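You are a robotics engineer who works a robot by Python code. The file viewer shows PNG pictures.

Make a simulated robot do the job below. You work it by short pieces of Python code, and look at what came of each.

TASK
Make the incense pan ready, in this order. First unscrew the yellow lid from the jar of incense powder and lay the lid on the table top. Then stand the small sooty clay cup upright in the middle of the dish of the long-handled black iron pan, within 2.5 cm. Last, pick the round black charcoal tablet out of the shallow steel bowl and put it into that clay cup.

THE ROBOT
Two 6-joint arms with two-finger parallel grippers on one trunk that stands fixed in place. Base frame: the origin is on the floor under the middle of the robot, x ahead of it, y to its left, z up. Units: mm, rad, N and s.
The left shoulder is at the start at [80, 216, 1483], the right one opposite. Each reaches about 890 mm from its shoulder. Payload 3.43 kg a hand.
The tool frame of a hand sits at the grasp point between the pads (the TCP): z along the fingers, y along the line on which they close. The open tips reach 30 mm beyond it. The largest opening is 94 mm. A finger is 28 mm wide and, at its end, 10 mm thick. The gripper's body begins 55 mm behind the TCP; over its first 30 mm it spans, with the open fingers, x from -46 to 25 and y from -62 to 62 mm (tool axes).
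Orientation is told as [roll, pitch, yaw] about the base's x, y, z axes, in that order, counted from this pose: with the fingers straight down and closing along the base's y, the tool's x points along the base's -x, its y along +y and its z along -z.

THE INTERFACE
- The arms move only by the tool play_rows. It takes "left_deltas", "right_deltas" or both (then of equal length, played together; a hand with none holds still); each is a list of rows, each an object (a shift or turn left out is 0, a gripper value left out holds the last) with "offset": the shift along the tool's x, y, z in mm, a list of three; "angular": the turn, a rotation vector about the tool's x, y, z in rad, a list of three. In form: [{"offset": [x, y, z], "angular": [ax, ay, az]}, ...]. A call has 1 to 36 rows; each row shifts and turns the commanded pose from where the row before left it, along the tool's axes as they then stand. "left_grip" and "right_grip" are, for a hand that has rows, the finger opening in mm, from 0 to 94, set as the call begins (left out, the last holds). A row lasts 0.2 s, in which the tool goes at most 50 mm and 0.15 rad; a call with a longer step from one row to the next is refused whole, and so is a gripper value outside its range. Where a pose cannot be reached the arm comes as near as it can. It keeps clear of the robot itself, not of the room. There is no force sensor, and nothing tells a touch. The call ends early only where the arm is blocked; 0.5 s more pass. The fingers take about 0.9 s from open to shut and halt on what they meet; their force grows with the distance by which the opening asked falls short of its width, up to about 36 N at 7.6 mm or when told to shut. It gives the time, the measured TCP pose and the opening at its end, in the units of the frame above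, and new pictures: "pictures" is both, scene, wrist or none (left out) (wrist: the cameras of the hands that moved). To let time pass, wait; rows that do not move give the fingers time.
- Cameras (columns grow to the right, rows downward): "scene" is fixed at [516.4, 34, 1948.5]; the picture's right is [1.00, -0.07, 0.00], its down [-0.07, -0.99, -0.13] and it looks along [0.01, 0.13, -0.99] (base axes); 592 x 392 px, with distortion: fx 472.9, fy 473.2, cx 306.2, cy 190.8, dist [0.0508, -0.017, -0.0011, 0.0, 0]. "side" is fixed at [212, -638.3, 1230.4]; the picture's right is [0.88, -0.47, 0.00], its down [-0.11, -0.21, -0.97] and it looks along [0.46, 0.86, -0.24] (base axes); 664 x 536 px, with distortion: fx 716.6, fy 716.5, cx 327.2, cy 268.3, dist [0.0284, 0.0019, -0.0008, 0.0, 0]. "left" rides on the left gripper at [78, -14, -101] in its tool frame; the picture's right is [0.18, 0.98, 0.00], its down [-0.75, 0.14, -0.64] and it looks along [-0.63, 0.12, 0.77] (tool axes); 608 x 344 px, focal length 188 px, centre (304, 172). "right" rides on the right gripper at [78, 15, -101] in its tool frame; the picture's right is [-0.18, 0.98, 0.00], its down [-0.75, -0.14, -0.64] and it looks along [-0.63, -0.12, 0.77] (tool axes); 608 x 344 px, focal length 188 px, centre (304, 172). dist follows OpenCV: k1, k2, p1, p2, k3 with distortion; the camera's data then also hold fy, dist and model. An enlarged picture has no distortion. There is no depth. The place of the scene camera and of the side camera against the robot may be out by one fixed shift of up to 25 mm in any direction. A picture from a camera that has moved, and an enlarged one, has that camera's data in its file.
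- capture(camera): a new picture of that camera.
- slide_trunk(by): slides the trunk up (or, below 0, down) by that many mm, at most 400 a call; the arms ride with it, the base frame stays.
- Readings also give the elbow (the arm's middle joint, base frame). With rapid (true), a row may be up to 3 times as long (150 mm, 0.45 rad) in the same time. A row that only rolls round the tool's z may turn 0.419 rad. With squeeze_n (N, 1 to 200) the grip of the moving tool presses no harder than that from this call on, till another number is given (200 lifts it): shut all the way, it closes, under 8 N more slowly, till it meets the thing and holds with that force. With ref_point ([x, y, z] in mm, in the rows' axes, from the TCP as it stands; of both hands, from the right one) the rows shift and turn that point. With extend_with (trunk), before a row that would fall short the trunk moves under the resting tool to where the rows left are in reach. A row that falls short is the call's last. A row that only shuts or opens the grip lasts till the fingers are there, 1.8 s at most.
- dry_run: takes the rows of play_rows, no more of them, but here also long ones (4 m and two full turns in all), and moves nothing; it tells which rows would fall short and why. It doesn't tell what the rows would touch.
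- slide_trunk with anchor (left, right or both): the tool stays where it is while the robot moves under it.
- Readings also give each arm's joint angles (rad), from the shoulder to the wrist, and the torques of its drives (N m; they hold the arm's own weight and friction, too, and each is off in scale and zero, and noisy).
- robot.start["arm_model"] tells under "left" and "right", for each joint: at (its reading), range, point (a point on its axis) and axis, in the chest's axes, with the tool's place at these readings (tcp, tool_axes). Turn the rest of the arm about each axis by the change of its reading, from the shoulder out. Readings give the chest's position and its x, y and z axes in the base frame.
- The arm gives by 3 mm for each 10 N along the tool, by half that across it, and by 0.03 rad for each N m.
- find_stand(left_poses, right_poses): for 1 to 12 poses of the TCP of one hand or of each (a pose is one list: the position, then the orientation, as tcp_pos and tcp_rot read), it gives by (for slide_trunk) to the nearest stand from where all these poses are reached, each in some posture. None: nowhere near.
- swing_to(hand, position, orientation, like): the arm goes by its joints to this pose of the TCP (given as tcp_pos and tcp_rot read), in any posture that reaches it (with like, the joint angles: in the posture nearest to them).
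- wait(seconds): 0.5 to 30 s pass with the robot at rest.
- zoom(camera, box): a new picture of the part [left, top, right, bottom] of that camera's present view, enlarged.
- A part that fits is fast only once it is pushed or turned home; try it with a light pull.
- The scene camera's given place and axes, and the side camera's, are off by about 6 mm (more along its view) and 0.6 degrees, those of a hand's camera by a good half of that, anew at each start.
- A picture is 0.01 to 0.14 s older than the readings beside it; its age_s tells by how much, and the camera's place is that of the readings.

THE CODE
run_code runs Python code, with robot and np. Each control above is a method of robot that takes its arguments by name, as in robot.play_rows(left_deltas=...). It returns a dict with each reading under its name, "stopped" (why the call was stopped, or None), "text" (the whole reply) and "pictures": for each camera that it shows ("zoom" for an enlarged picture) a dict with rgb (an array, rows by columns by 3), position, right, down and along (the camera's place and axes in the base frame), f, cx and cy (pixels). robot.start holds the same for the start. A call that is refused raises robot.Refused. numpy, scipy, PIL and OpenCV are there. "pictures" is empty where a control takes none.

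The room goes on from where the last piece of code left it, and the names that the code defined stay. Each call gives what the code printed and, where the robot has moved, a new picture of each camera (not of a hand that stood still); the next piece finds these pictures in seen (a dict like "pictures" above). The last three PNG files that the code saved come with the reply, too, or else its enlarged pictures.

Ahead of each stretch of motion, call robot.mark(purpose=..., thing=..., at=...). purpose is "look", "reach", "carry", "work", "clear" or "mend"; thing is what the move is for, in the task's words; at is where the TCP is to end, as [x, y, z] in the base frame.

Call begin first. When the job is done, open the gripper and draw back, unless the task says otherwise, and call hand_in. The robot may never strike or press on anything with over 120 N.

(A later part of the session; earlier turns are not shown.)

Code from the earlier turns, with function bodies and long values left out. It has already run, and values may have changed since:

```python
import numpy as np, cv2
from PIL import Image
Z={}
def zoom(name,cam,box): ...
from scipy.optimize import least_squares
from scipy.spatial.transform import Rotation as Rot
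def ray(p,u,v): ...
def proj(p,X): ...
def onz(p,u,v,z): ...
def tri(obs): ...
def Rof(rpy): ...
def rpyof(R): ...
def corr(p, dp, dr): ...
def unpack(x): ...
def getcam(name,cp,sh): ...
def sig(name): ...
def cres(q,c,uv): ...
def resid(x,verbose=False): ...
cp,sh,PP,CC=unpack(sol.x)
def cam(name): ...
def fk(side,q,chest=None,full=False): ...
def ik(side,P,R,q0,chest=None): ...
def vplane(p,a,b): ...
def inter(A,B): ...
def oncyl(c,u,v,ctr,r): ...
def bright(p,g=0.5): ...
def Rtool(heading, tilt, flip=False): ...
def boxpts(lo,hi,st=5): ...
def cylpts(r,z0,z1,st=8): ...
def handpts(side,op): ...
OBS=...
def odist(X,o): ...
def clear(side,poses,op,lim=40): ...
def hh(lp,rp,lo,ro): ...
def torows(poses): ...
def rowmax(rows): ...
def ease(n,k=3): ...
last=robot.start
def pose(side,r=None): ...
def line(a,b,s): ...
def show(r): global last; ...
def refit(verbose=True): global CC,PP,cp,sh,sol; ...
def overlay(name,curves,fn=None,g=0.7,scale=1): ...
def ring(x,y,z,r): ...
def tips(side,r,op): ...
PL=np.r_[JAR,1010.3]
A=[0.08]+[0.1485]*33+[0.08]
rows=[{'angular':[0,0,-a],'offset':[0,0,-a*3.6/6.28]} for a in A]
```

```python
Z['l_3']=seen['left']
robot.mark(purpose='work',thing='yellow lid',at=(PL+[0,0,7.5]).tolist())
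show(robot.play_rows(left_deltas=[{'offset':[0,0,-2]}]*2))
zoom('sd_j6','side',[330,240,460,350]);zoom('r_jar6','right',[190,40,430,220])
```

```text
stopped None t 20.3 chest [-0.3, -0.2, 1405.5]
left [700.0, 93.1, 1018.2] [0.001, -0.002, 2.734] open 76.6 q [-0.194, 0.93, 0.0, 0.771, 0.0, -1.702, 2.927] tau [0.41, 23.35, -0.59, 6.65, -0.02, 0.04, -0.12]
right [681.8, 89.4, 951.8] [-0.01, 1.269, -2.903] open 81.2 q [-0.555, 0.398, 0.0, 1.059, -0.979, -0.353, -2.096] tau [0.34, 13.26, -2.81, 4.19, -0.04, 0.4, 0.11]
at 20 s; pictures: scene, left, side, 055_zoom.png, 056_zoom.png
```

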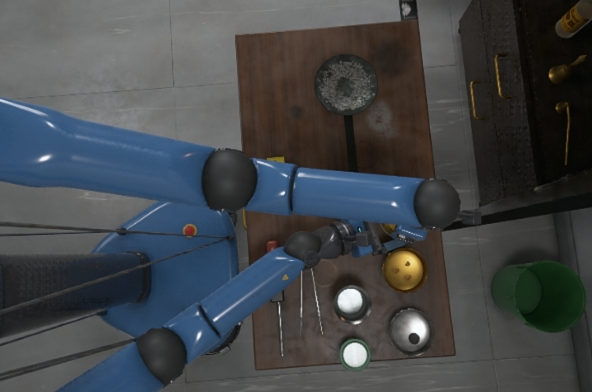

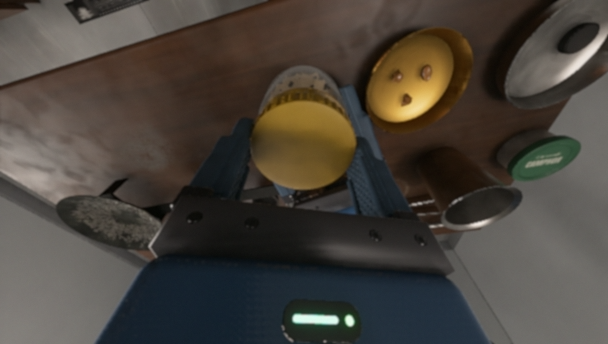

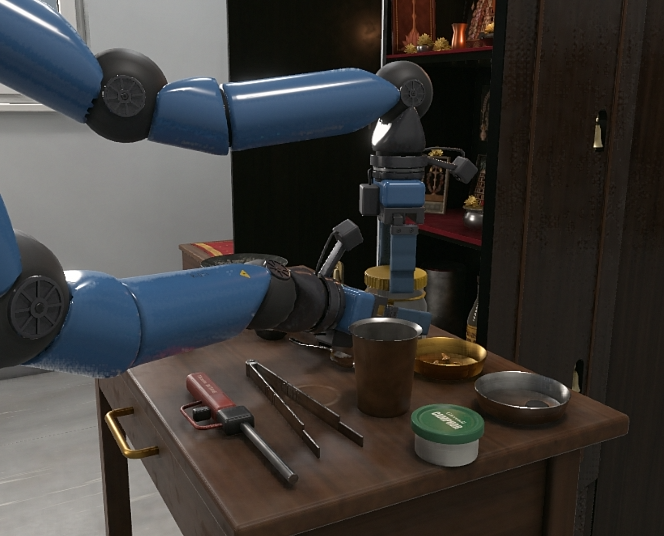

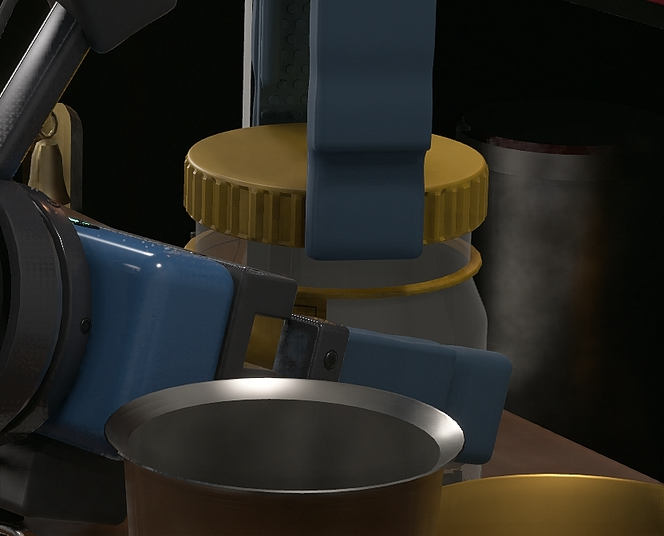

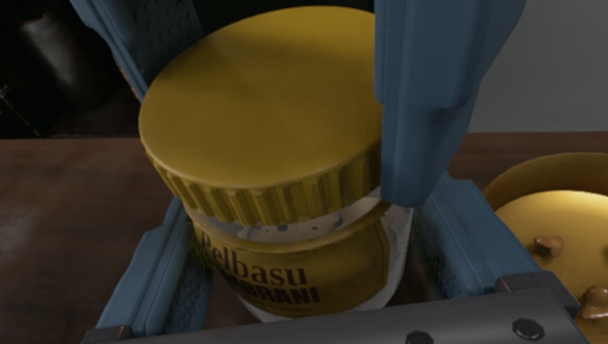

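```python
from scipy.interpolate import PchipInterpolator
def tpose(side,r=None):
    # measured pose less the common reading noise of the base
    r=last if r is None else r
    P,R=pose(side,r);c=np.array(r['chest position']);return P-[c[0],c[1],0],R
def spline(ts,Ps,n):
    ts=np.array(ts,float);Ps=np.array(Ps,float)
    f=PchipInterpolator(np.r_[ts[0]-1,ts,ts[-1]+1],np.vstack([Ps[0],Ps,Ps[-1]]))
    return f(np.clip(np.arange(n+1),ts[0],ts[-1]))
N=22
a=tpose('left');LID=np.array([698,232,935.6])
Pp=spline([0,4,9,13,18,22],[a[0],a[0]+[0,2,26],[699,165,1042],[698,222,1012],[698,232,955],LID],N)
y0=np.degrees(rpyof(a[1])[2])
yw=spline([0,2,4,19,21],[[y0],[y0],[y0-10],[30],[22]],N)[:,0]
yw=y0+(25-y0)*np.r_[0,0,0,ease(18,2)[1:],1,1]
lp=[(p,Rtool(y,0)) for p,y in zip(Pp,yw)];lp[0]=a
b=tpose('right')
zt=b[1][:,2]
Pr=spline([0,3,8,12,17,22],[b[0],b[0],b[0]-62*zt+[0,0,6],b[0]-90*zt+[0,-15,80],[580,-130,1105],[560,-300,1110]],N)
hd=spline([0,9,22],[[14],[14],[-30]],N)[:,0]
rp=[(p,Rot.from_euler('z',h-14,degrees=True).as_matrix()@b[1]) for p,h in zip(Pr,hd)]
chest=np.array([0.,0,1405.6])
q=np.array(last['right_joint angles'])
for P,R in rp[::2]:
    q,e=ik('right',P,R,q,chest);J=fk('right',q,chest,True)[2];print(P.round(),q.round(2),round(e,1),J[3].round(),J[5].round())
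OBS['jar']=('c',701,94,41.7,992)
print(rowmax(torows(lp)),rowmax(torows(rp)))
print(clear('left',lp[4:],77),clear('left',lp[-1:],90),clear('right',rp[3:],94),hh(lp,rp,77,94),hh(lp[4:],rp[4:],77,94))
print(robot.dry_run(left_deltas=torows(lp),right_deltas=torows(rp))['text'])
```

```text
[682.  90. 952.] [-0.56  0.4   0.    1.05 -0.99 -0.35 -2.08] 0.0 [ 228. -123. 1086.] [ 492.   41. 1013.]
[682.  90. 952.] [-0.56  0.4   0.    1.05 -0.99 -0.35 -2.08] 0.0 [ 228. -123. 1086.] [ 492.   41. 1013.]
[677.  89. 953.] [-0.56  0.38  0.    1.08 -0.97 -0.36 -2.11] 0.0 [ 223. -125. 1084.] [ 488.   40. 1014.]
[651.  83. 962.] [-0.58  0.29  0.    1.25 -0.86 -0.42 -2.23] 0.0 [ 197. -139. 1070.] [ 461.   35. 1023.]
[625.  75. 976.] [-0.6   0.21  0.    1.41 -0.77 -0.49 -2.33] 0.0 [ 171. -153. 1059.] [ 435.   27. 1037.]
[ 610.   67. 1015.] [-0.61  0.16  0.    1.59 -0.65 -0.61 -2.46] 0.0 [ 158. -161. 1054.] [ 420.   21. 1076.]
[ 599.   53. 1059.] [-0.64  0.15  0.    1.74 -0.69 -0.79 -2.46] 0.0 [ 154. -161. 1053.] [ 405.   25. 1119.]
[ 591.   -1. 1083.] [-0.6   0.11  0.    1.88 -0.74 -0.93 -2.43] 0.0 [ 143. -172. 1050.] [ 395.    0. 1144.]
[ 584.  -90. 1101.] [-0.48  0.04  0.    2.02 -0.76 -1.01 -2.45] 0.0 [ 126. -191. 1045.] [ 391.  -55. 1162.]
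[ 575. -170. 1107.] [-0.34 -0.    0.    2.09 -0.77 -1.05 -2.45] 0.0 [ 114. -203. 1043.] [ 391. -104. 1168.]
[ 565. -257. 1109.] [-0.15 -0.04  0.    2.14 -0.71 -1.02 -2.51] 0.0 [ 101. -212. 1042.] [ 391. -168. 1170.]
[ 560. -300. 1110.] [-0.04 -0.05  0.    2.15 -0.65 -0.99 -2.56] 0.0 [  98. -215. 1042.] [ 390. -203. 1171.]
(np.float64(19.1), np.float64(0.135)) (np.float64(46.1), np.float64(0.088))
{'jar': 20.8, 'handle': 30.2, 'door': 28.0, 'table': 1.1} {'jar': 33.6, 'handle': 38.0, 'table': 1.1} {'jar': 4.2, 'brass': 4.8, 'tumbler': 32.3, 'handle': 5.2, 'spoon': 6.2, 'tongs': 25.2, 'lighter': 37.7, 'table': 19.7} 18.4 27.1
every row is in reach
at 20 s; pictures: scene, side
```

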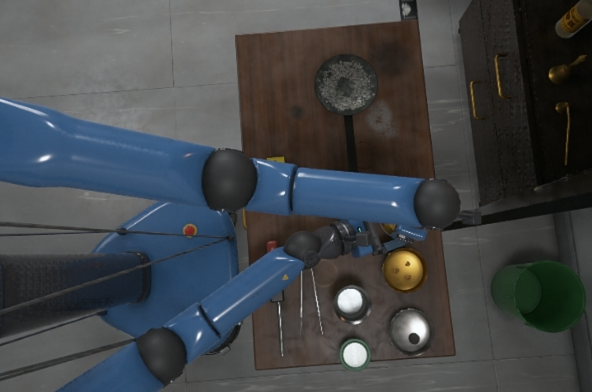

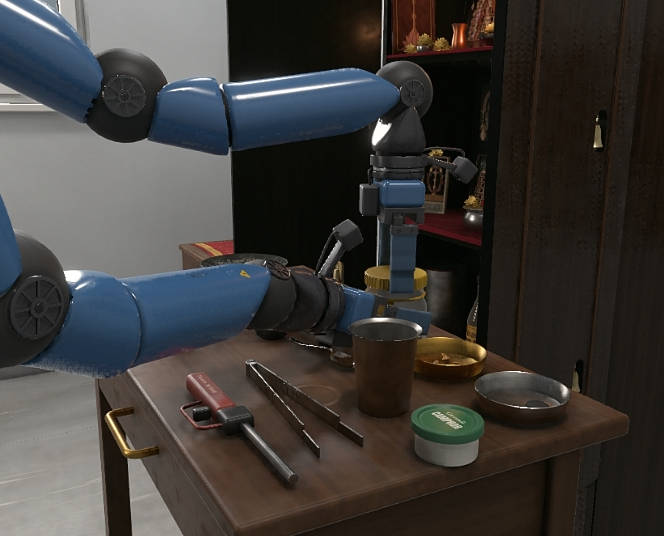

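```python
N=24
Pp=spline([0,4,9,13,19,24],[a[0],a[0]+[0,2,26],[699,165,1042],[698,220,1014],[698,232,955],LID],N)
yw=y0+(20-y0)*np.r_[0,0,0,ease(19,2)[1:],1,1,1]
lp=[(p,Rtool(y,0)) for p,y in zip(Pp,yw)];lp[0]=a
Pr=spline([0,3,8,12,18,24],[b[0],b[0],b[0]-62*zt+[0,0,6],b[0]-90*zt+[0,-15,85],[582,-120,1160],[575,-270,1215]],N)
hd=spline([0,9,24],[[14],[14],[-25]],N)[:,0]
rp=[(p,Rot.from_euler('z',h-14,degrees=True).as_matrix()@b[1]) for p,h in zip(Pr,hd)]
print(len(lp),len(rp),rowmax(torows(lp)),rowmax(torows(rp)))
print(clear('left',lp[4:],77),clear('right',rp[3:],94),hh(lp,rp,77,94))
d=robot.dry_run(left_deltas=torows(lp),right_deltas=torows(rp))['text'];print(d)
if 'every row is in reach' in d:
    robot.mark(purpose='carry',thing='yellow lid',at=LID.tolist())
    show(robot.play_rows(left_deltas=torows(lp),right_deltas=torows(rp),right_grip=94))
    zoom('sd_lid','side',[240,230,440,370]);zoom('l_lid','left',[190,40,440,220])
```

```text
25 25 (np.float64(18.3), np.float64(0.132)) (np.float64(38.9), np.float64(0.068))
{'jar': 20.8, 'handle': 30.7, 'door': 27.9, 'table': 1.1} {'jar': 4.2, 'brass': 4.8, 'tumbler': 32.2, 'handle': 5.2, 'spoon': 6.2, 'tongs': 25.2, 'lighter': 37.7, 'table': 19.7} 18.4
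every row is in reach
stopped None t 26.2 chest [-2.6, -0.0, 1404.9]
left [697.8, 231.8, 939.5] [0.001, 0.0, 0.351] open 76.6 q [0.026, 0.899, 0.0, 0.583, 0.0, -1.482, 0.326] tau [-0.52, 18.17, 1.09, 3.72, 0.11, 0.36, -0.03]
right [576.4, -270.3, 1215.4] [-0.015, 1.271, 2.695] open 94.1 q [-0.086, 0.154, 0.0, 2.306, -0.517, -1.272, -2.805] tau [0.89, 10.46, -3.56, 4.29, -0.24, 0.95, 0.18]
at 26 s; pictures: scene, right, left, side, 062_zoom.png, 063_zoom.png
```

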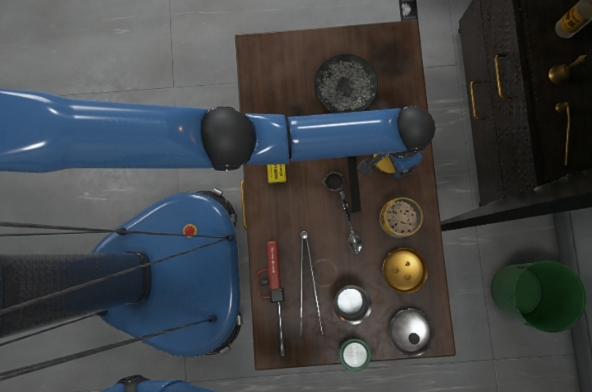

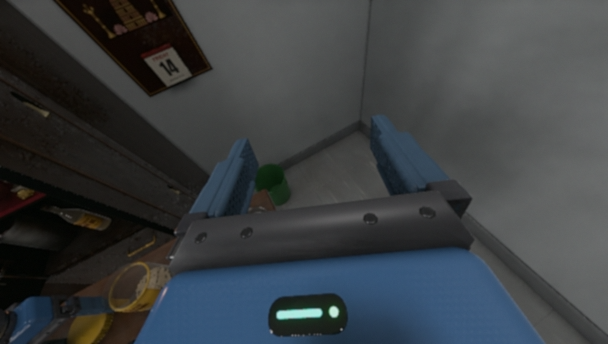

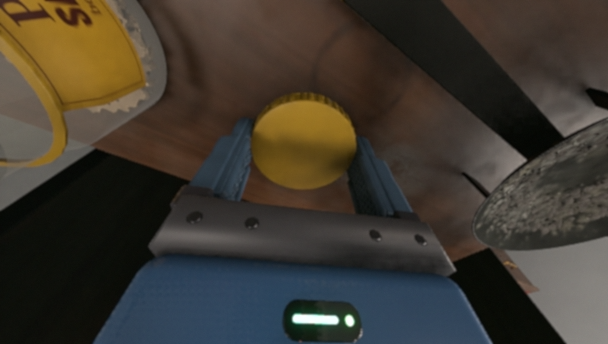

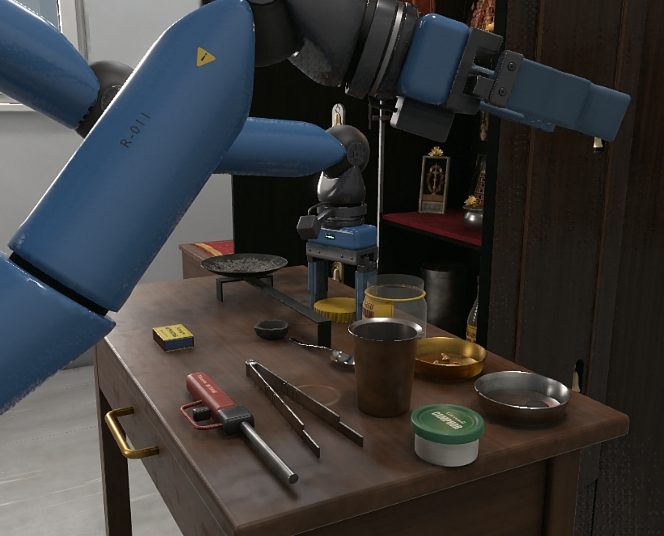

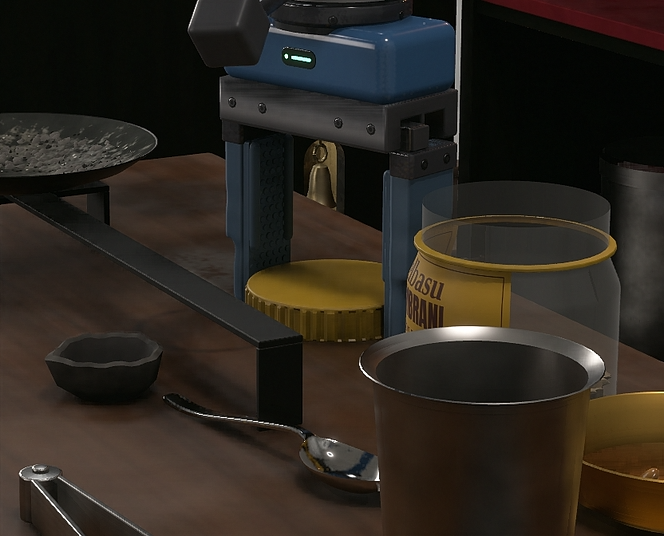

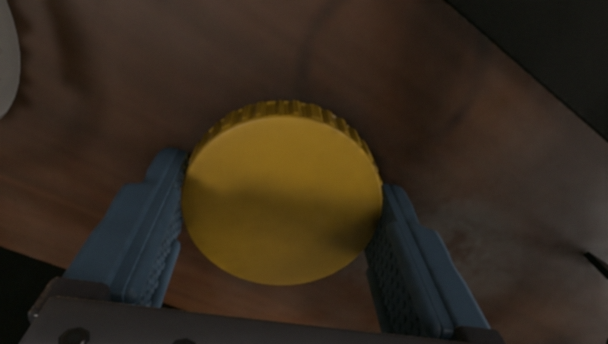

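```python
st3=last
print(fk('left',last['left_joint angles'],np.array([0,0,1405.]))[0])
zoom('sc_cup','scene',[305,155,375,215]);zoom('sd_cup3','side',[245,300,335,365])
def vert(c,u,v,xy):
    o,d=ray(c,u,v);t=((np.array(xy)-o[:2])@d[:2])/(d[:2]@d[:2]);return o+t*d
print(vert(cam('sd_cup'),464,352,PP['hL'][:2]),vert(cam('sd_cup'),467,196,PP['hL'][:2]))
print('tongs foot',vert(cam('sd_cup'),50,516,PP['piv'][:2]+[-7,-3]))
Image.fromarray(bright(Z['sc_cup'])).save('a.png');Image.fromarray(bright(Z['sd_cup3'])).save('b.png')
```

```text
[699.195 231.724 938.686]
[598.464 113.421 909.898] [599.221 113.038 944.512]
tongs foot [488.064  71.294 909.477]
at 26 s; pictures: a.png, b.png
```

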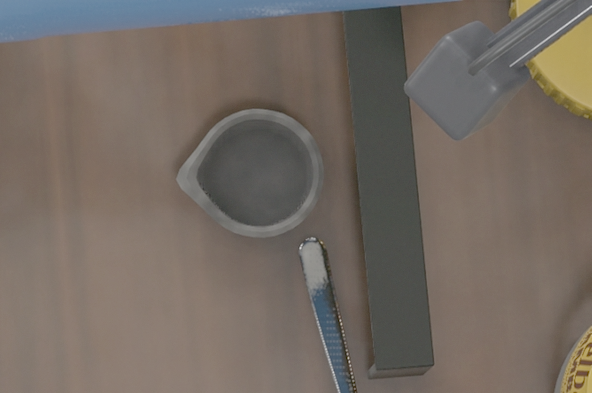

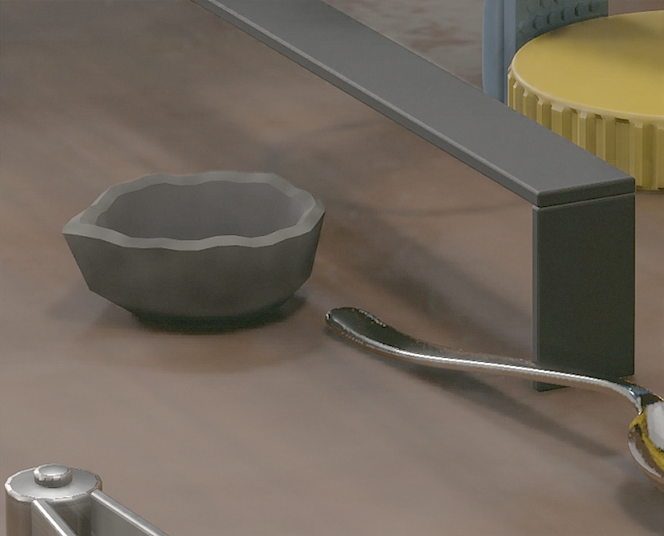

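```python
TZ=909.0;OBS['table']=('b',372,795,-199,546,TZ)
c=cam('sc_cup')
sp=tri([(c,311,238),(cam('sd_cup3'),330,313)]);print('spoon tip',sp)
zc=PP['cup'][2]
E=np.array([onz(c,u,v,zc) for u,v in((260,108),(324,172),(262,237),(305,127),(306,218),(216,220),(218,124))]);
f=least_squares(lambda x:np.hypot(E[:,0]-x[0],E[:,1]-x[1])-x[2],[570,185,21]);print('cup',f.x,f.fun)
print('spout',onz(c,176,180,zc))
print('spoon',[onz(c,u,v,916).round(1) for u,v in((299,246),(324,243),(306,290),(331,287))])
print('handle',[onz(c,u,v,944.5).round(1) for u,v in((343,12),(373,366),(402,8),(434,365))])
CUP=f.x[:2]
OBS['lid']=('c',699,232,40,924)
del OBS['handle'],OBS['spoon']
OBS['handle']=('b',598.3,620,112,330,944.5);OBS['spoon']=('b',582,592,100,162.5,917);OBS['cup']=('c',*CUP,21.4,926.5)
chest=np.array([0,0,1405.])
for h in(-25,-20,-15,-10,0):
  for t in(0,10,15):
    for back in (0,4):
      R=Rtool(h,t);fw=np.array([np.cos(np.radians(h)),np.sin(np.radians(h)),0])
      tip=np.r_[CUP,913.5+14*np.sin(np.radians(t))]-back*fw
      P=tip-30*R[:,2]
      q,e=ik('left',P+[0,0,55],R,[0,.8,0,1,0,-1.8,0],chest)
      print(h,t,back,clear('left',[(P,R),(P+[0,0,10],R),(P+[0,0,20],R)],53,12),q[5].round(2),round(e,1))
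```

```text
spoon tip (array([585. , 163.8, 910.5]), [1.1, 1.1])
cup [569.692 184.298  21.473] [ 0.212 -0.173  0.065  0.037  0.038  0.005 -0.184]
spout [541.924 183.78  926.244]
spoon [array([581.4, 160.2, 916. ]), array([589.8, 160.7, 916. ]), array([582.6, 145.4, 916. ]), array([591. , 145.8, 916. ])]
handle [array([600. , 232.6, 944.5]), array([600.2, 116. , 944.5]), array([619.3, 232.5, 944.5]), array([619.8, 115. , 944.5])]
-25 0 0 {'table': 4.5, 'cup': 5.1, 'handle': -2.5, 'spoon': 10.8} -2.01 5.8
-25 0 4 {'table': 4.5, 'cup': 5.1, 'handle': 1.1} -2.01 7.1
-25 10 0 {'table': 4.5, 'cup': 5.1, 'handle': 0.7, 'spoon': 11.1} -1.93 0.0
-25 10 4 {'table': 4.5, 'cup': 5.1, 'handle': 4.3} -1.93 0.0
-25 15 0 {'table': 4.5, 'cup': 5.1, 'handle': 0.9, 'spoon': 11.9} -1.86 0.0
-25 15 4 {'table': 4.5, 'cup': 5.1, 'handle': 4.6} -1.87 0.0
-20 0 0 {'table': 4.5, 'cup': 5.1, 'handle': 0.3, 'spoon': 8.2} -2.01 5.8
-20 0 4 {'table': 4.5, 'cup': 5.1, 'handle': 4.1, 'spoon': 12.0} -2.01 7.2
-20 10 0 {'table': 4.5, 'cup': 5.1, 'handle': 3.2, 'spoon': 8.5} -1.92 0.0
-20 10 4 {'table': 4.5, 'cup': 5.1, 'handle': 6.9} -1.93 0.0
-20 15 0 {'table': 4.5, 'cup': 5.1, 'handle': 3.4, 'spoon': 9.4} -1.86 0.0
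-20 15 4 {'table': 4.5, 'cup': 5.1, 'handle': 7.2} -1.86 0.0
-15 0 0 {'table': 4.5, 'cup': 5.1, 'handle': 3.4, 'spoon': 5.6} -2.01 5.8
-15 0 4 {'table': 4.5, 'cup': 5.1, 'handle': 7.2, 'spoon': 9.5} -2.01 7.2
-15 10 0 {'table': 4.5, 'cup': 5.1, 'handle': 5.8, 'spoon': 6.0} -1.92 0.0
-15 10 4 {'table': 4.5, 'cup': 5.1, 'handle': 9.7, 'spoon': 9.8} -1.93 0.0
-15 15 0 {'table': 4.5, 'cup': 5.1, 'handle': 6.1, 'spoon': 7.2} -1.85 0.0
-15 15 4 {'table': 4.5, 'cup': 5.1, 'handle': 10.0, 'spoon': 10.6} -1.86 0.0
-10 0 0 {'table': 4.5, 'cup': 5.1, 'handle': 6.6, 'spoon': 3.1} -2.01 5.8
-10 0 4 {'table': 4.5, 'cup': 5.1, 'handle': 10.6, 'spoon': 7.1} -2.01 7.2
-10 10 0 {'table': 4.5, 'cup': 5.1, 'handle': 8.7, 'spoon': 3.6} -1.92 0.0
-10 10 4 {'table': 4.5, 'cup': 5.1, 'spoon': 7.4} -1.92 0.0
-10 15 0 {'table': 4.5, 'cup': 5.1, 'handle': 9.0, 'spoon': 5.2} -1.85 0.0
-10 15 4 {'table': 4.5, 'cup': 5.1, 'spoon': 8.4} -1.85 0.0
0 0 0 {'table': 4.5, 'cup': 5.1, 'spoon': -1.7} -2.01 5.8
0 0 4 {'table': 4.5, 'cup': 5.1, 'spoon': 2.3} -2.01 7.2
0 10 0 {'table': 4.5, 'cup': 5.1, 'spoon': 1.4} -1.92 0.0
0 10 4 {'table': 4.5, 'cup': 5.1, 'spoon': 2.9} -1.92 0.0
0 15 0 {'table': 4.5, 'cup': 5.1, 'spoon': 3.4} -1.85 0.0
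0 15 4 {'table': 4.5, 'cup': 5.1, 'spoon': 4.7} -1.85 0.0
at 26 s; pictures: none, as the robot has not moved
```

```python
robot.mark(purpose='clear',thing='yellow lid',at=[698,232,975])
rows=[{'offset':[0,0,-d]} for d in (1.5,0,0,8,14,14)]
show(robot.play_rows(left_deltas=rows,left_grip=90))
hC,tC=-14,12
RC=Rtool(hC,tC);fw=np.array([np.cos(np.radians(hC)),np.sin(np.radians(hC)),0])
PC=np.r_[CUP,916+14*np.sin(np.radians(tC))]-3*fw-30*RC[:,2]
PCpre=PC+[0,0,36]
a=tpose('left');N=10
Pp=spline([0,3,6,10],[a[0],a[0]+[-30,-10,22],[600,198,1000],PCpre],N)
lp=[(p,r) for p,(_,r) in zip(Pp,line(a,(PCpre,RC),ease(N,2)))]
print(PC,rowmax(torows(lp)),clear('left',lp,90),clear('left',lp[3:],53))
d=robot.dry_run(left_deltas=torows(lp))['text'];print(d)
if 'every row is in reach' in d and a[0][2]>968:
    robot.mark(purpose='reach',thing='small sooty clay cup',at=PC.tolist())
    show(robot.play_rows(left_deltas=torows(lp),left_grip=53))
    st4=last
    zoom('l_cup4','left',[200,50,420,200]);zoom('sd_cup4','side',[220,250,380,370])
```

```text
stopped None t 27.8 chest [0.2, -1.1, 1405.4]
left [700.5, 231.0, 973.0] [0.0, -0.003, 0.345] open 90.8 q [0.024, 0.867, 0.0, 0.752, -0.002, -1.616, 0.321] tau [0.04, 22.71, -0.26, 6.54, -0.01, -0.14, -0.14]
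right [576.9, -270.1, 1215.5] [-0.011, 1.269, 2.697] open 94.1 q [-0.086, 0.154, 0.0, 2.306, -0.517, -1.274, -2.805] tau [2.0, 9.79, -3.76, 4.72, -0.15, 1.0, 0.3]
[560.729 186.533 948.255] (np.float64(29.3), np.float64(0.069)) {'jar': 28.0, 'table': 34.0, 'cup': 36.5, 'lid': 19.6, 'handle': 14.2} {'cup': 27.4, 'handle': 16.3}
every row is in reach
stopped None t 30.3 chest [0.4, -0.9, 1405.4]
left [558.1, 184.1, 982.7] [0.002, -0.208, -0.244] open 52.6 q [-0.049, 0.291, 0.0, 1.763, 0.038, -1.85, -0.18] tau [-0.18, 15.15, -0.36, 6.32, 0.07, 0.07, -0.02]
right [577.1, -269.9, 1215.4] [-0.011, 1.269, 2.698] open 94.1 q [-0.086, 0.154, 0.0, 2.306, -0.517, -1.274, -2.805] tau [1.27, 10.24, -2.89, 3.72, -0.23, 0.97, 0.16]
at 30 s; pictures: scene, left, side, 070_zoom.png, 071_zoom.png
```

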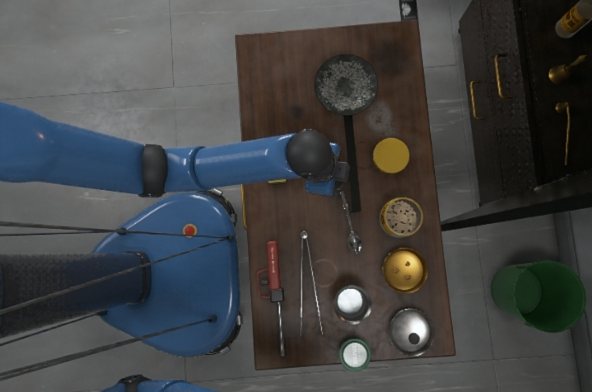

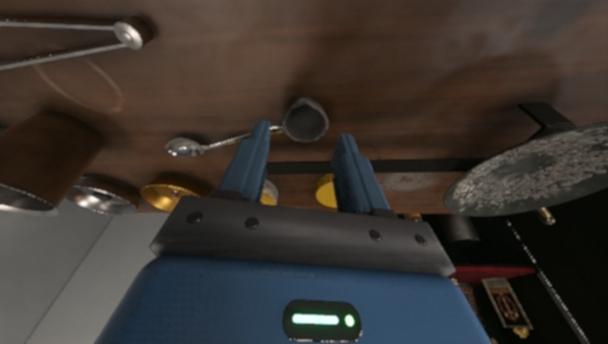

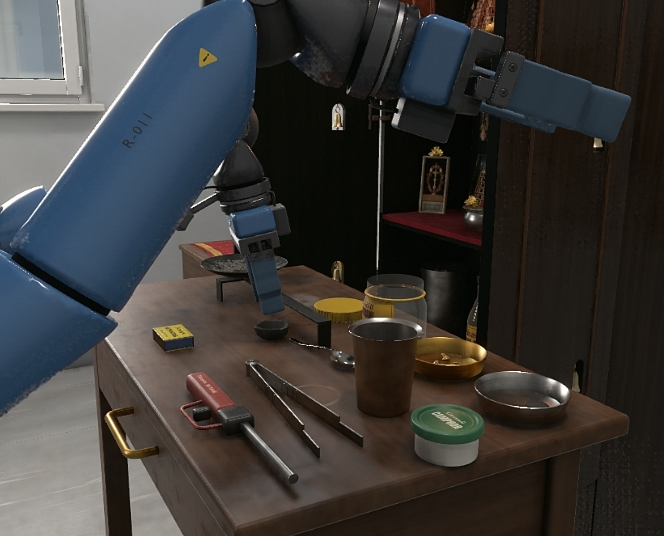

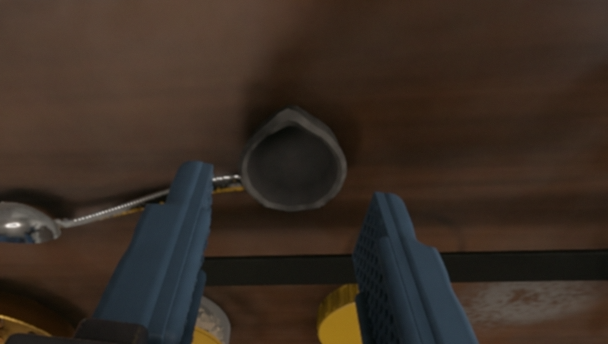

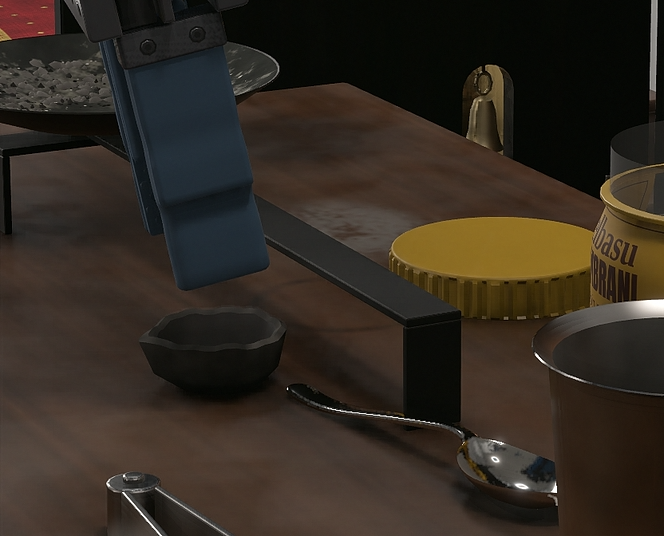

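```python
P,R=pose('left');print(P,fk('left',last['left_joint angles'],np.array([0,0,1405.5]))[0])
c=cam('l_cup4')
E=np.array([onz(c,u,v,926.2) for u,v in((242,172),(347,168),(293,211),(257,199),(330,200),(252,140),(333,135))])
f=least_squares(lambda x:np.hypot(E[:,0]-x[0],E[:,1]-x[1])-x[2],[570,185,21]);print('cup',f.x,f.fun.round(1))
print('cup in tool',R.T@(np.r_[f.x[:2],926.2]-P), 'from scene',R.T@(np.r_[CUP,926.2]-P))
# own finger tips in the picture, as a check of the hand camera
for u,v in((212,165),(186,161),(376,192),(402,196)):
    o,d=ray(c,u,v);o=R.T@(o-P);d=R.T@d;print((o+d*(30-o[2])/d[2]).round(1))
cv=[(ring(*CUP,926.2,21.4),(255,0,0))]+tips('left',last,52.6)
overlay('l_cup4',cv,'a.png',scale=1.6);_=overlay('sd_cup4',cv,'b.png',scale=1.3)
```

```text
[558.1 184.1 982.7] [558.021 184.635 983.443]
cup [565.895 182.649  21.068] [-0.4 -0.5  0.2  0.4 -0.1 -0.1  0.6]
cup in tool [ 3.923  0.361 56.917] from scene [ 0.708  2.877 57.601]
[ 14.4 -29.2  30. ]
[ 14.2 -37.4  30. ]
[14.8 25.8 30. ]
[15. 35. 30.]
at 30 s; pictures: a.png, b.png
```

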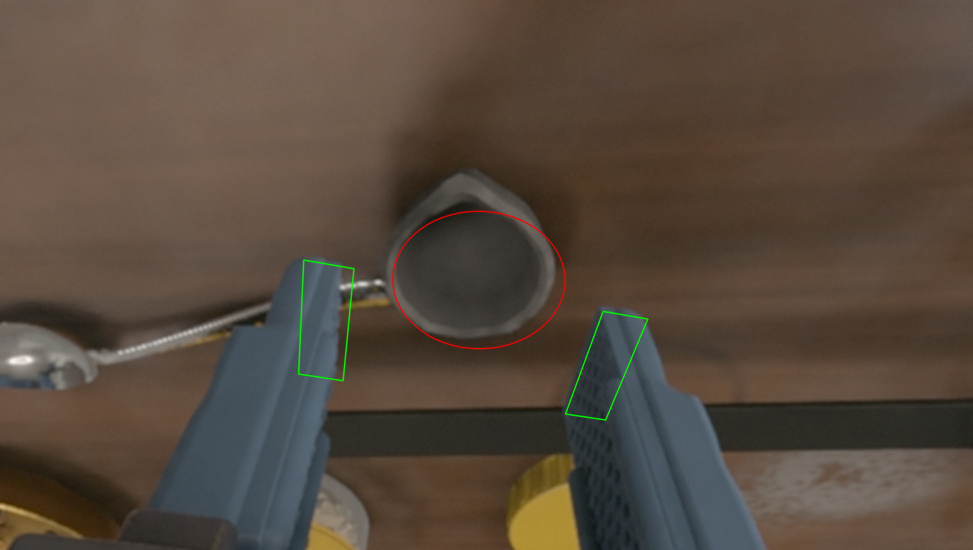

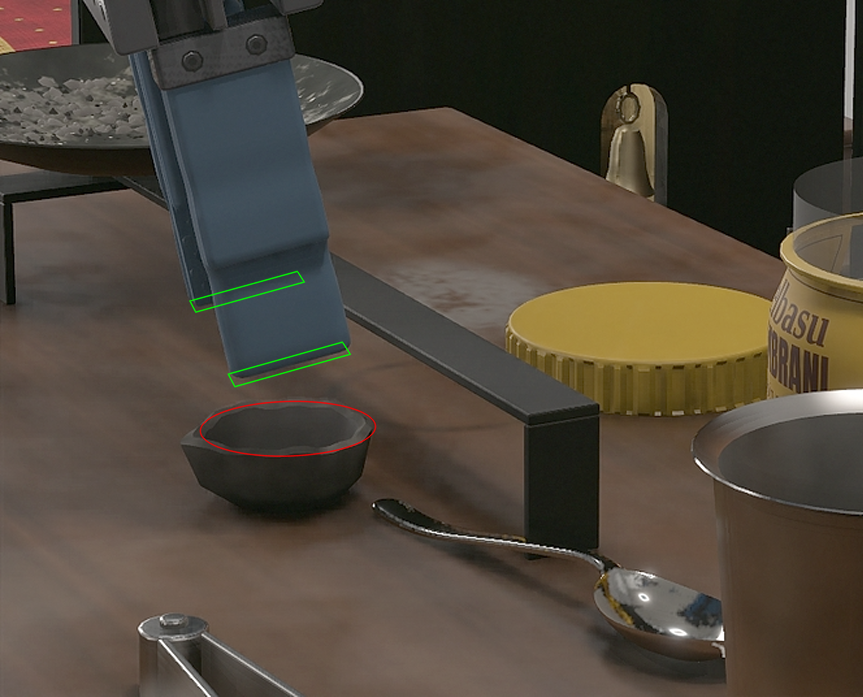

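```python
CUP=np.array([568.0,184.1])
PC=np.r_[CUP,915.5+14*np.sin(np.radians(tC))]-2.5*fw-30*RC[:,2]
a=pose('left');a=(a[0]+[0,0.2,0.4],a[1])
lp=line(a,(PC,RC),ease(4,2))
robot.mark(purpose='reach',thing='small sooty clay cup',at=PC.tolist())
r=robot.play_rows(left_deltas=torows(lp));show(r);print(PC)
if r['stopped'] is None and abs(r['left_tcp_pos'][2]-PC[2])<2.5:
    show(robot.play_rows(left_deltas=[{}],left_grip=0,squeeze_n=14))
st5=last
zoom('l_cup5','left',[220,80,400,200]);zoom('sd_cup5','side',[230,285,330,365])
```

```text
stopped None t 31.4 chest [0.2, -1.0, 1405.4]
left [559.4, 187.6, 948.6] [0.002, -0.207, -0.242] open 52.6 q [-0.042, 0.265, 0.0, 1.689, 0.04, -1.751, -0.188] tau [0.07, 14.4, 0.76, 6.47, 0.02, 0.39, -0.05]
right [576.9, -269.9, 1215.4] [-0.011, 1.269, 2.697] open 94.1 q [-0.086, 0.154, 0.0, 2.306, -0.517, -1.274, -2.805] tau [0.56, 10.04, -2.91, 4.43, -0.24, 0.9, 0.21]
[559.522 186.214 947.755]
stopped None t 32.7 chest [0.1, -1.0, 1405.4]
left [559.3, 187.8, 948.8] [-0.002, -0.207, -0.242] open 40.7 q [-0.038, 0.265, 0.0, 1.689, 0.045, -1.752, -0.19] tau [0.36, 14.52, 0.05, 5.69, -0.01, 0.1, -0.04]
right [576.9, -269.9, 1215.4] [-0.011, 1.269, 2.697] open 94.1 q [-0.086, 0.154, 0.0, 2.306, -0.517, -1.274, -2.805] tau [1.7, 10.2, -2.81, 4.84, -0.25, 0.98, 0.18]
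at 33 s; pictures: scene, left, side, 075_zoom.png, 076_zoom.png
```

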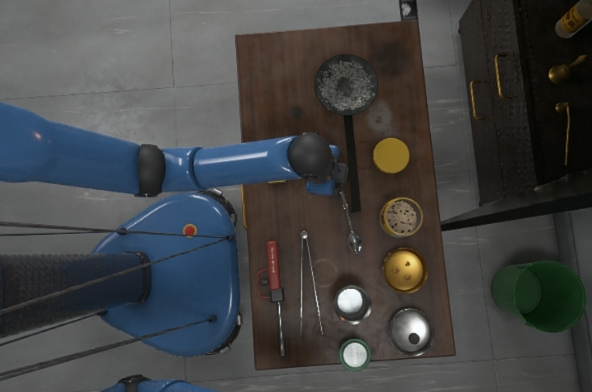

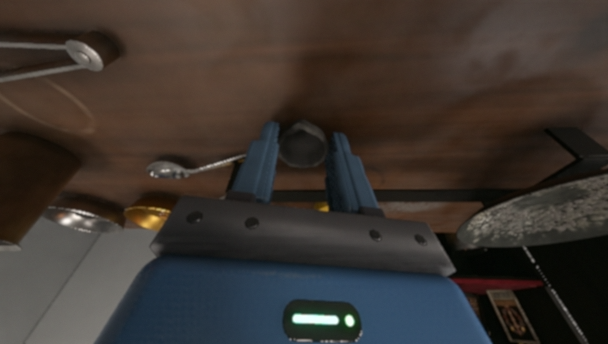

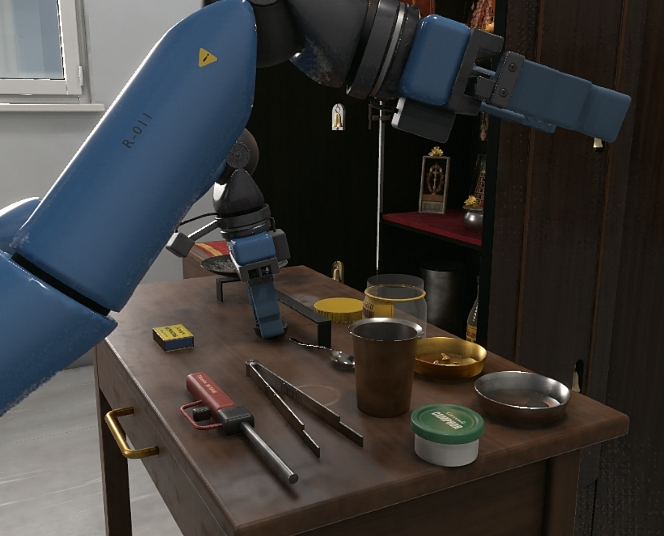

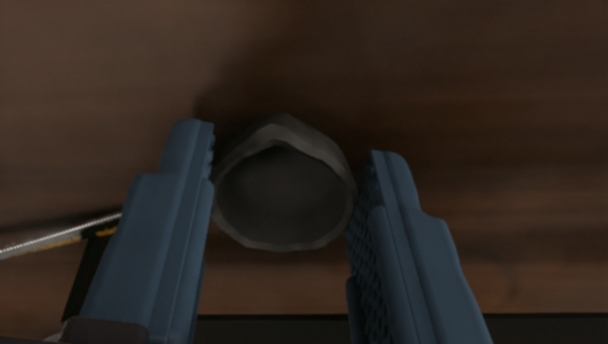

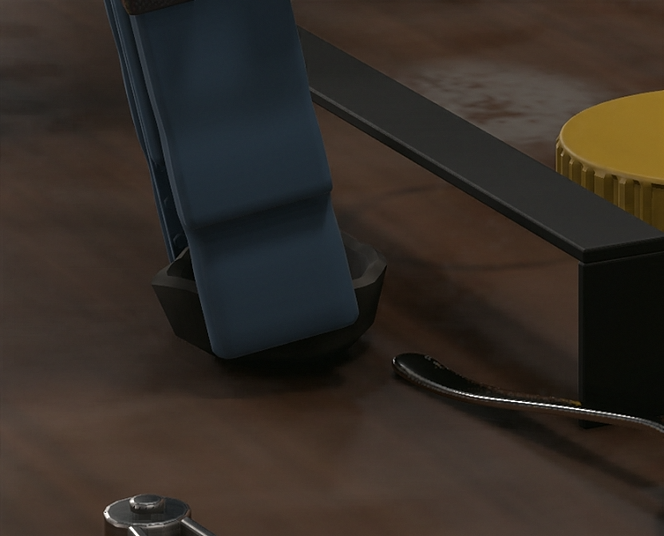

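```python
zoom('sc_pan2','scene',[305,48,388,120])
Image.fromarray(bright(Z['sc_pan2'])).save('a.png')
cv=[(ring(*CC['pan']),(255,0,0)),(ring(*CC['pan'][:2],946.5,15),(0,255,0)),(ring(*CC['pan'][:2],944.5,15),(0,255,255))]
overlay('sc_pan2',cv,'a.png',scale=1.5);overlay('sd_pan',cv,'b.png',scale=1.3,g=.5);_=overlay('l_pan',cv,'c.png',scale=1.5)
```

```text
at 33 s; pictures: a.png, b.png, c.png
```

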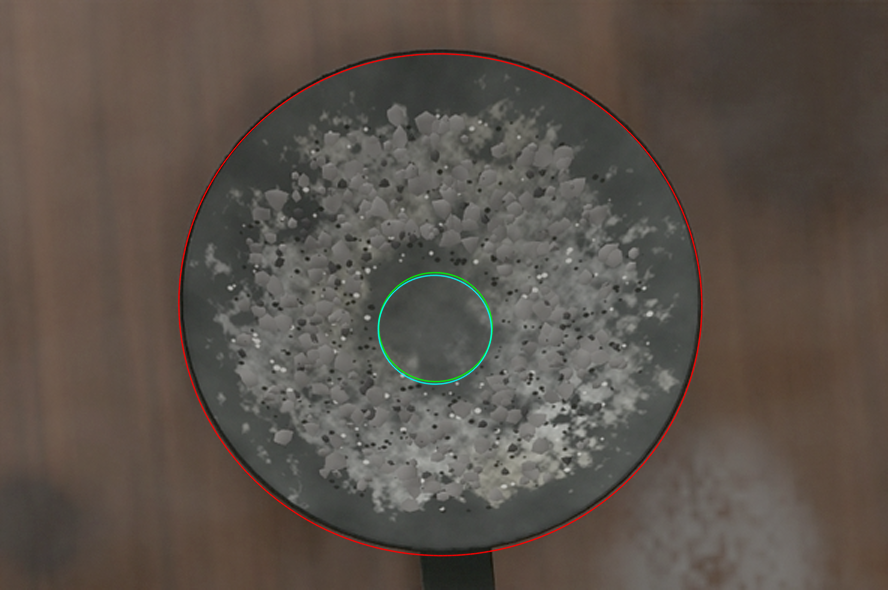

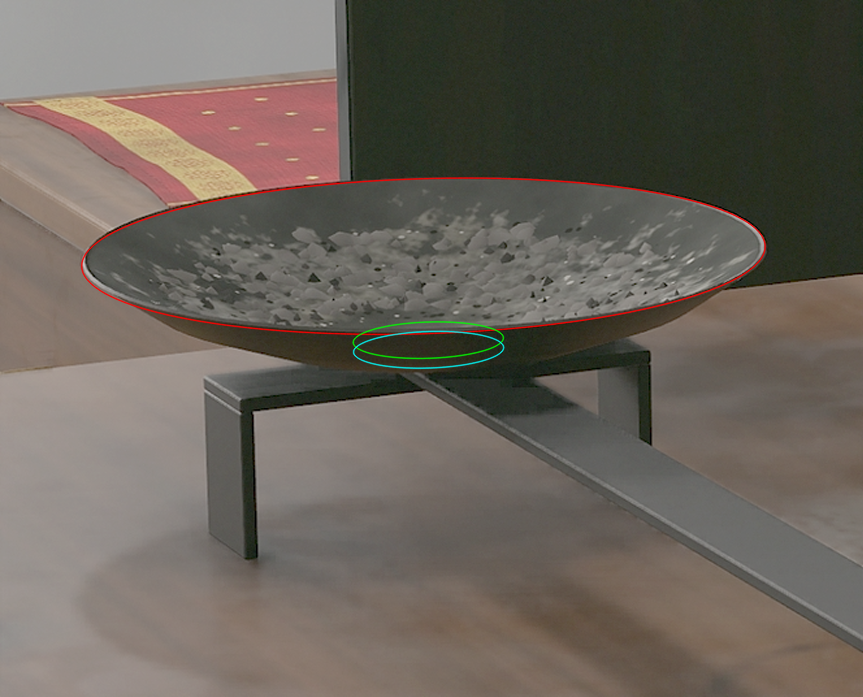

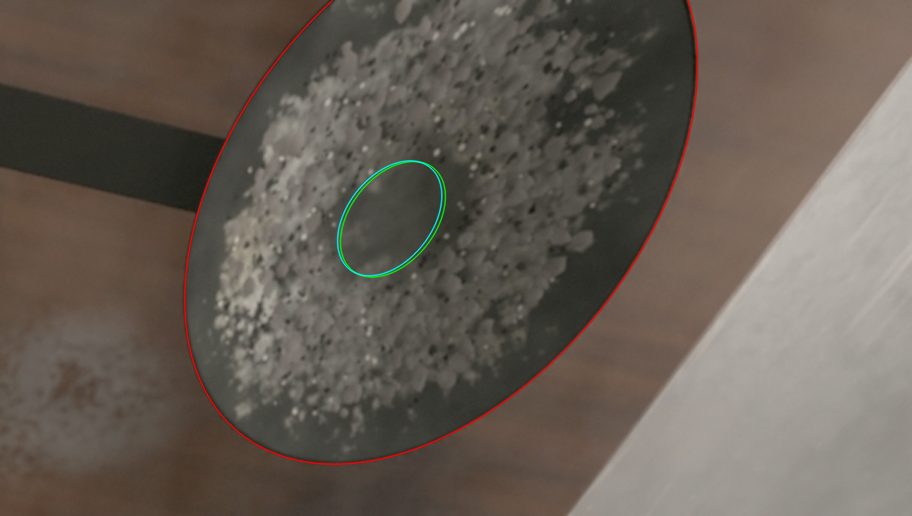

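```python
a=pose('left')
cup_t=a[1].T@(np.array([568.2,185.4,909.])-a[0]);print(cup_t)
PAN=np.array([608.,385.])
hP=8;RP=Rtool(hP,tC);PPn=np.r_[PAN,948.0]-RP@cup_t
N=19
Pp=spline([0,3,6,10,13,16,19],[a[0],a[0]+[-1,1,36],[566,235,1022],[592,352,1028],PPn+[0,-1,27],PPn+[0,0,7],PPn],N)
hd=hC+(hP-hC)*np.r_[0,0,0,0,ease(10,2)[1:],[1]*6]
lp=[(p,Rtool(h,tC)) for p,h in zip(Pp,hd)];lp[0]=a
print(len(lp),PPn,rowmax(torows(lp)))
print(np.array([p+r@cup_t for p,r in lp]).round())
d=robot.dry_run(left_deltas=torows(lp))['text'];print(d)
if 'every row is in reach' in d:
    robot.mark(purpose='carry',thing='small sooty clay cup',at=PPn.tolist())
    show(robot.play_rows(left_deltas=torows(lp)))
    st6=last
    zoom('l_cup6','left',[220,80,400,200]);zoom('sd_cup6','side',[195,225,295,305])
```

```text
[-0.839 -0.116 40.845]
20 [598.762 383.818 987.778] (np.float64(35.2), np.float64(0.043))
[[568. 185. 909.]
 [568. 186. 916.]
 [568. 186. 930.]
 [567. 186. 945.]
 [569. 194. 959.]
 [572. 213. 974.]
 [575. 234. 982.]
 [581. 261. 985.]
 [588. 295. 987.]
 [596. 329. 988.]
 [601. 352. 988.]
 [605. 367. 986.]
 [607. 379. 981.]
 [608. 384. 975.]
 [608. 385. 968.]
 [608. 385. 961.]
 [608. 385. 955.]
 [608. 385. 952.]
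 [608. 385. 949.]
 [608. 385. 948.]]
every row is in reach
stopped None t 36.6 chest [-0.1, -1.2, 1405.5]
left [600.2, 385.1, 988.1] [-0.002, -0.216, 0.14] open 40.7 q [0.33, 0.469, 0.0, 1.504, 0.044, -1.763, -0.178] tau [-0.17, 16.3, 0.41, 5.45, 0.03, -0.02, 0.05]
right [576.7, -270.1, 1215.6] [-0.011, 1.269, 2.697] open 94.1 q [-0.086, 0.154, 0.0, 2.306, -0.517, -1.272, -2.805] tau [0.99, 9.87, -3.04, 3.78, -0.1, 0.97, 0.22]
at 37 s; pictures: scene, left, side, 081_zoom.png, 082_zoom.png
```

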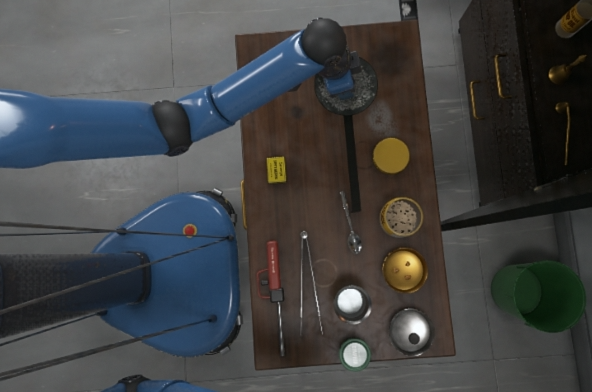

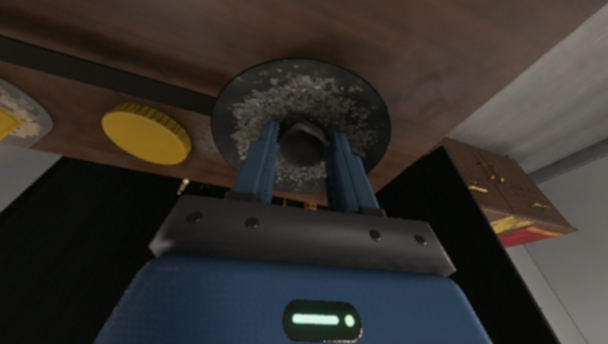

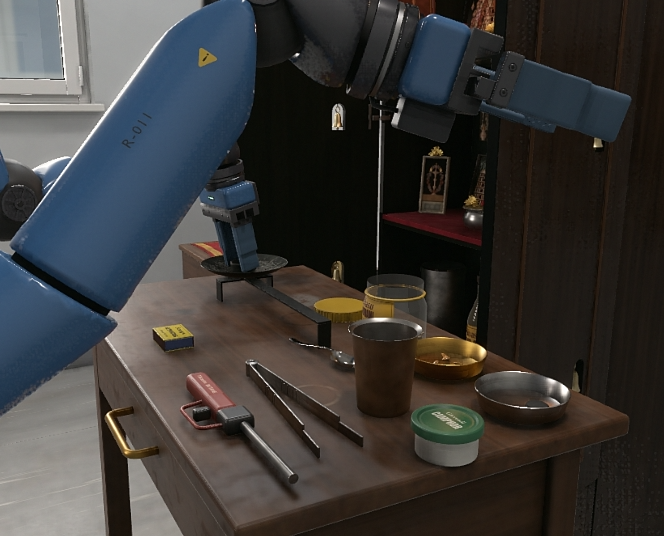

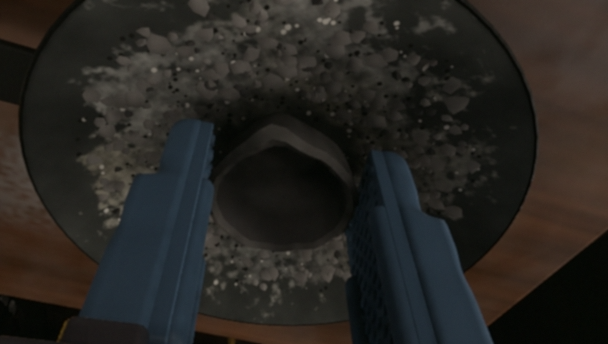

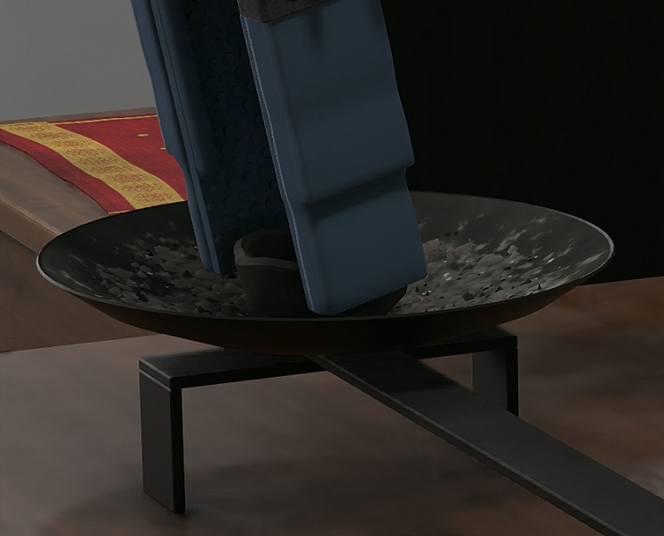

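```python
c=cam('sc_tab')
def fitc(c,uv,z):
    E=np.array([onz(c,u,v,z) for u,v in uv]);f=least_squares(lambda x:np.hypot(E[:,0]-x[0],E[:,1]-x[1])-x[2],[*E[:,:2].mean(0),20]);return f.x.round(1)
print('tab',fitc(c,[(290,245),(358,245),(324,211),(324,280)],920),'floor',fitc(c,[(171,196),(419,196),(295,69),(295,324)],910.5),'rim',fitc(c,[(161,204),(452,204),(306,55),(306,354)],931.2))
c=cam('r_tab')
print('tab',fitc(c,[(221,204),(277,200),(250,172),(245,235)],920),'floor',fitc(c,[(176,190),(399,145),(308,45),(268,284)],910.5),'rim',fitc(c,[(164,195),(432,148),(318,30),(280,315)],931.2))
TAB=np.array([708.6,-155.6]);BOWL=np.array([702.9,-139.6]);FL=910.5
def bowlclear(P,R,op):
    X=handpts('left',op)@R.T+P;X=X[X[:,2]<933];r=np.hypot(*(X[:,:2]-BOWL).T)
    return round(float((41.2+(X[:,2]-FL)/21*5-r).min()),1),round(float(X[:,2].min()-FL),1)
def tabpose(h,t,aa,dz):
    R=Rtool(h,t);f=np.array([np.cos(np.radians(h)),np.sin(np.radians(h)),0])
    apex=np.r_[TAB,FL+dz]-aa*f
    return apex-R@[14,0,30],R
for h in(-70,-66):
  for t in(26,30):
    for aa in(5,7):
        P,R=tabpose(h,t,aa,0.3);q,e=ik('left',P,R,[-.4,.9,0,.5,0.3,-1.2,-.8],np.array([0,0,1305.]))
        print(h,t,aa,P.round(1),bowlclear(P,R,30),q.round(2),round(e,1),clear('left',[(P+[0,0,d],R) for d in(0,30,60,100)],30,30))
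```

```text
tab [ 709.4 -155.1   11. ] floor [ 703.2 -140.4   40.8] rim [ 702.9 -139.7   46.9]
tab [ 709.6 -154.3   10.9] floor [ 704.3 -138.6   41.6] rim [ 703.2 -138.9   47.4]
-70 26 5 [ 706.7 -150.4  943.9] (-0.7, 0.3) [-0.44  1.15  0.    0.33  0.34 -1.17 -0.86] 0.0 {'bowl': -20.8, 'tumbler': 22.4, 'table': 1.8}
-70 26 7 [ 706.  -148.5  943.9] (1.0, 0.3) [-0.44  1.13  0.    0.39  0.34 -1.2  -0.86] 0.0 {'bowl': -20.8, 'tumbler': 22.6, 'table': 1.8}
-70 30 5 [ 705.9 -148.2  943.8] (0.5, 0.3) [-0.42  1.04  0.    0.55  0.39 -1.23 -0.86] 0.0 {'bowl': -20.8, 'tumbler': 23.1, 'table': 1.8}
-70 30 7 [ 705.2 -146.3  943.8] (2.1, 0.3) [-0.42  1.03  0.    0.57  0.39 -1.24 -0.86] 0.0 {'bowl': -20.8, 'tumbler': 23.3, 'table': 1.8}
-66 26 5 [ 706.3 -150.5  943.9] (-1.3, 0.3) [-0.45  1.09  0.    0.47  0.31 -1.22 -0.76] 0.0 {'bowl': -20.8, 'tumbler': 13.2, 'table': 1.8}
-66 26 7 [ 705.5 -148.7  943.9] (0.3, 0.3) [-0.45  1.07  0.    0.5   0.31 -1.23 -0.76] 0.0 {'bowl': -20.8, 'tumbler': 13.3, 'table': 1.8}
-66 30 5 [ 705.4 -148.4  943.8] (-0.1, 0.3) [-0.43  1.    0.    0.63  0.36 -1.24 -0.77] 0.0 {'bowl': -20.8, 'tumbler': 13.6, 'table': 1.8}
-66 30 7 [ 704.6 -146.6  943.8] (1.5, 0.3) [-0.43  0.99  0.    0.65  0.36 -1.25 -0.77] 0.0 {'bowl': -20.8, 'tumbler': 13.9, 'table': 1.8}
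at 37 s; pictures: none, as the robot has not moved
```

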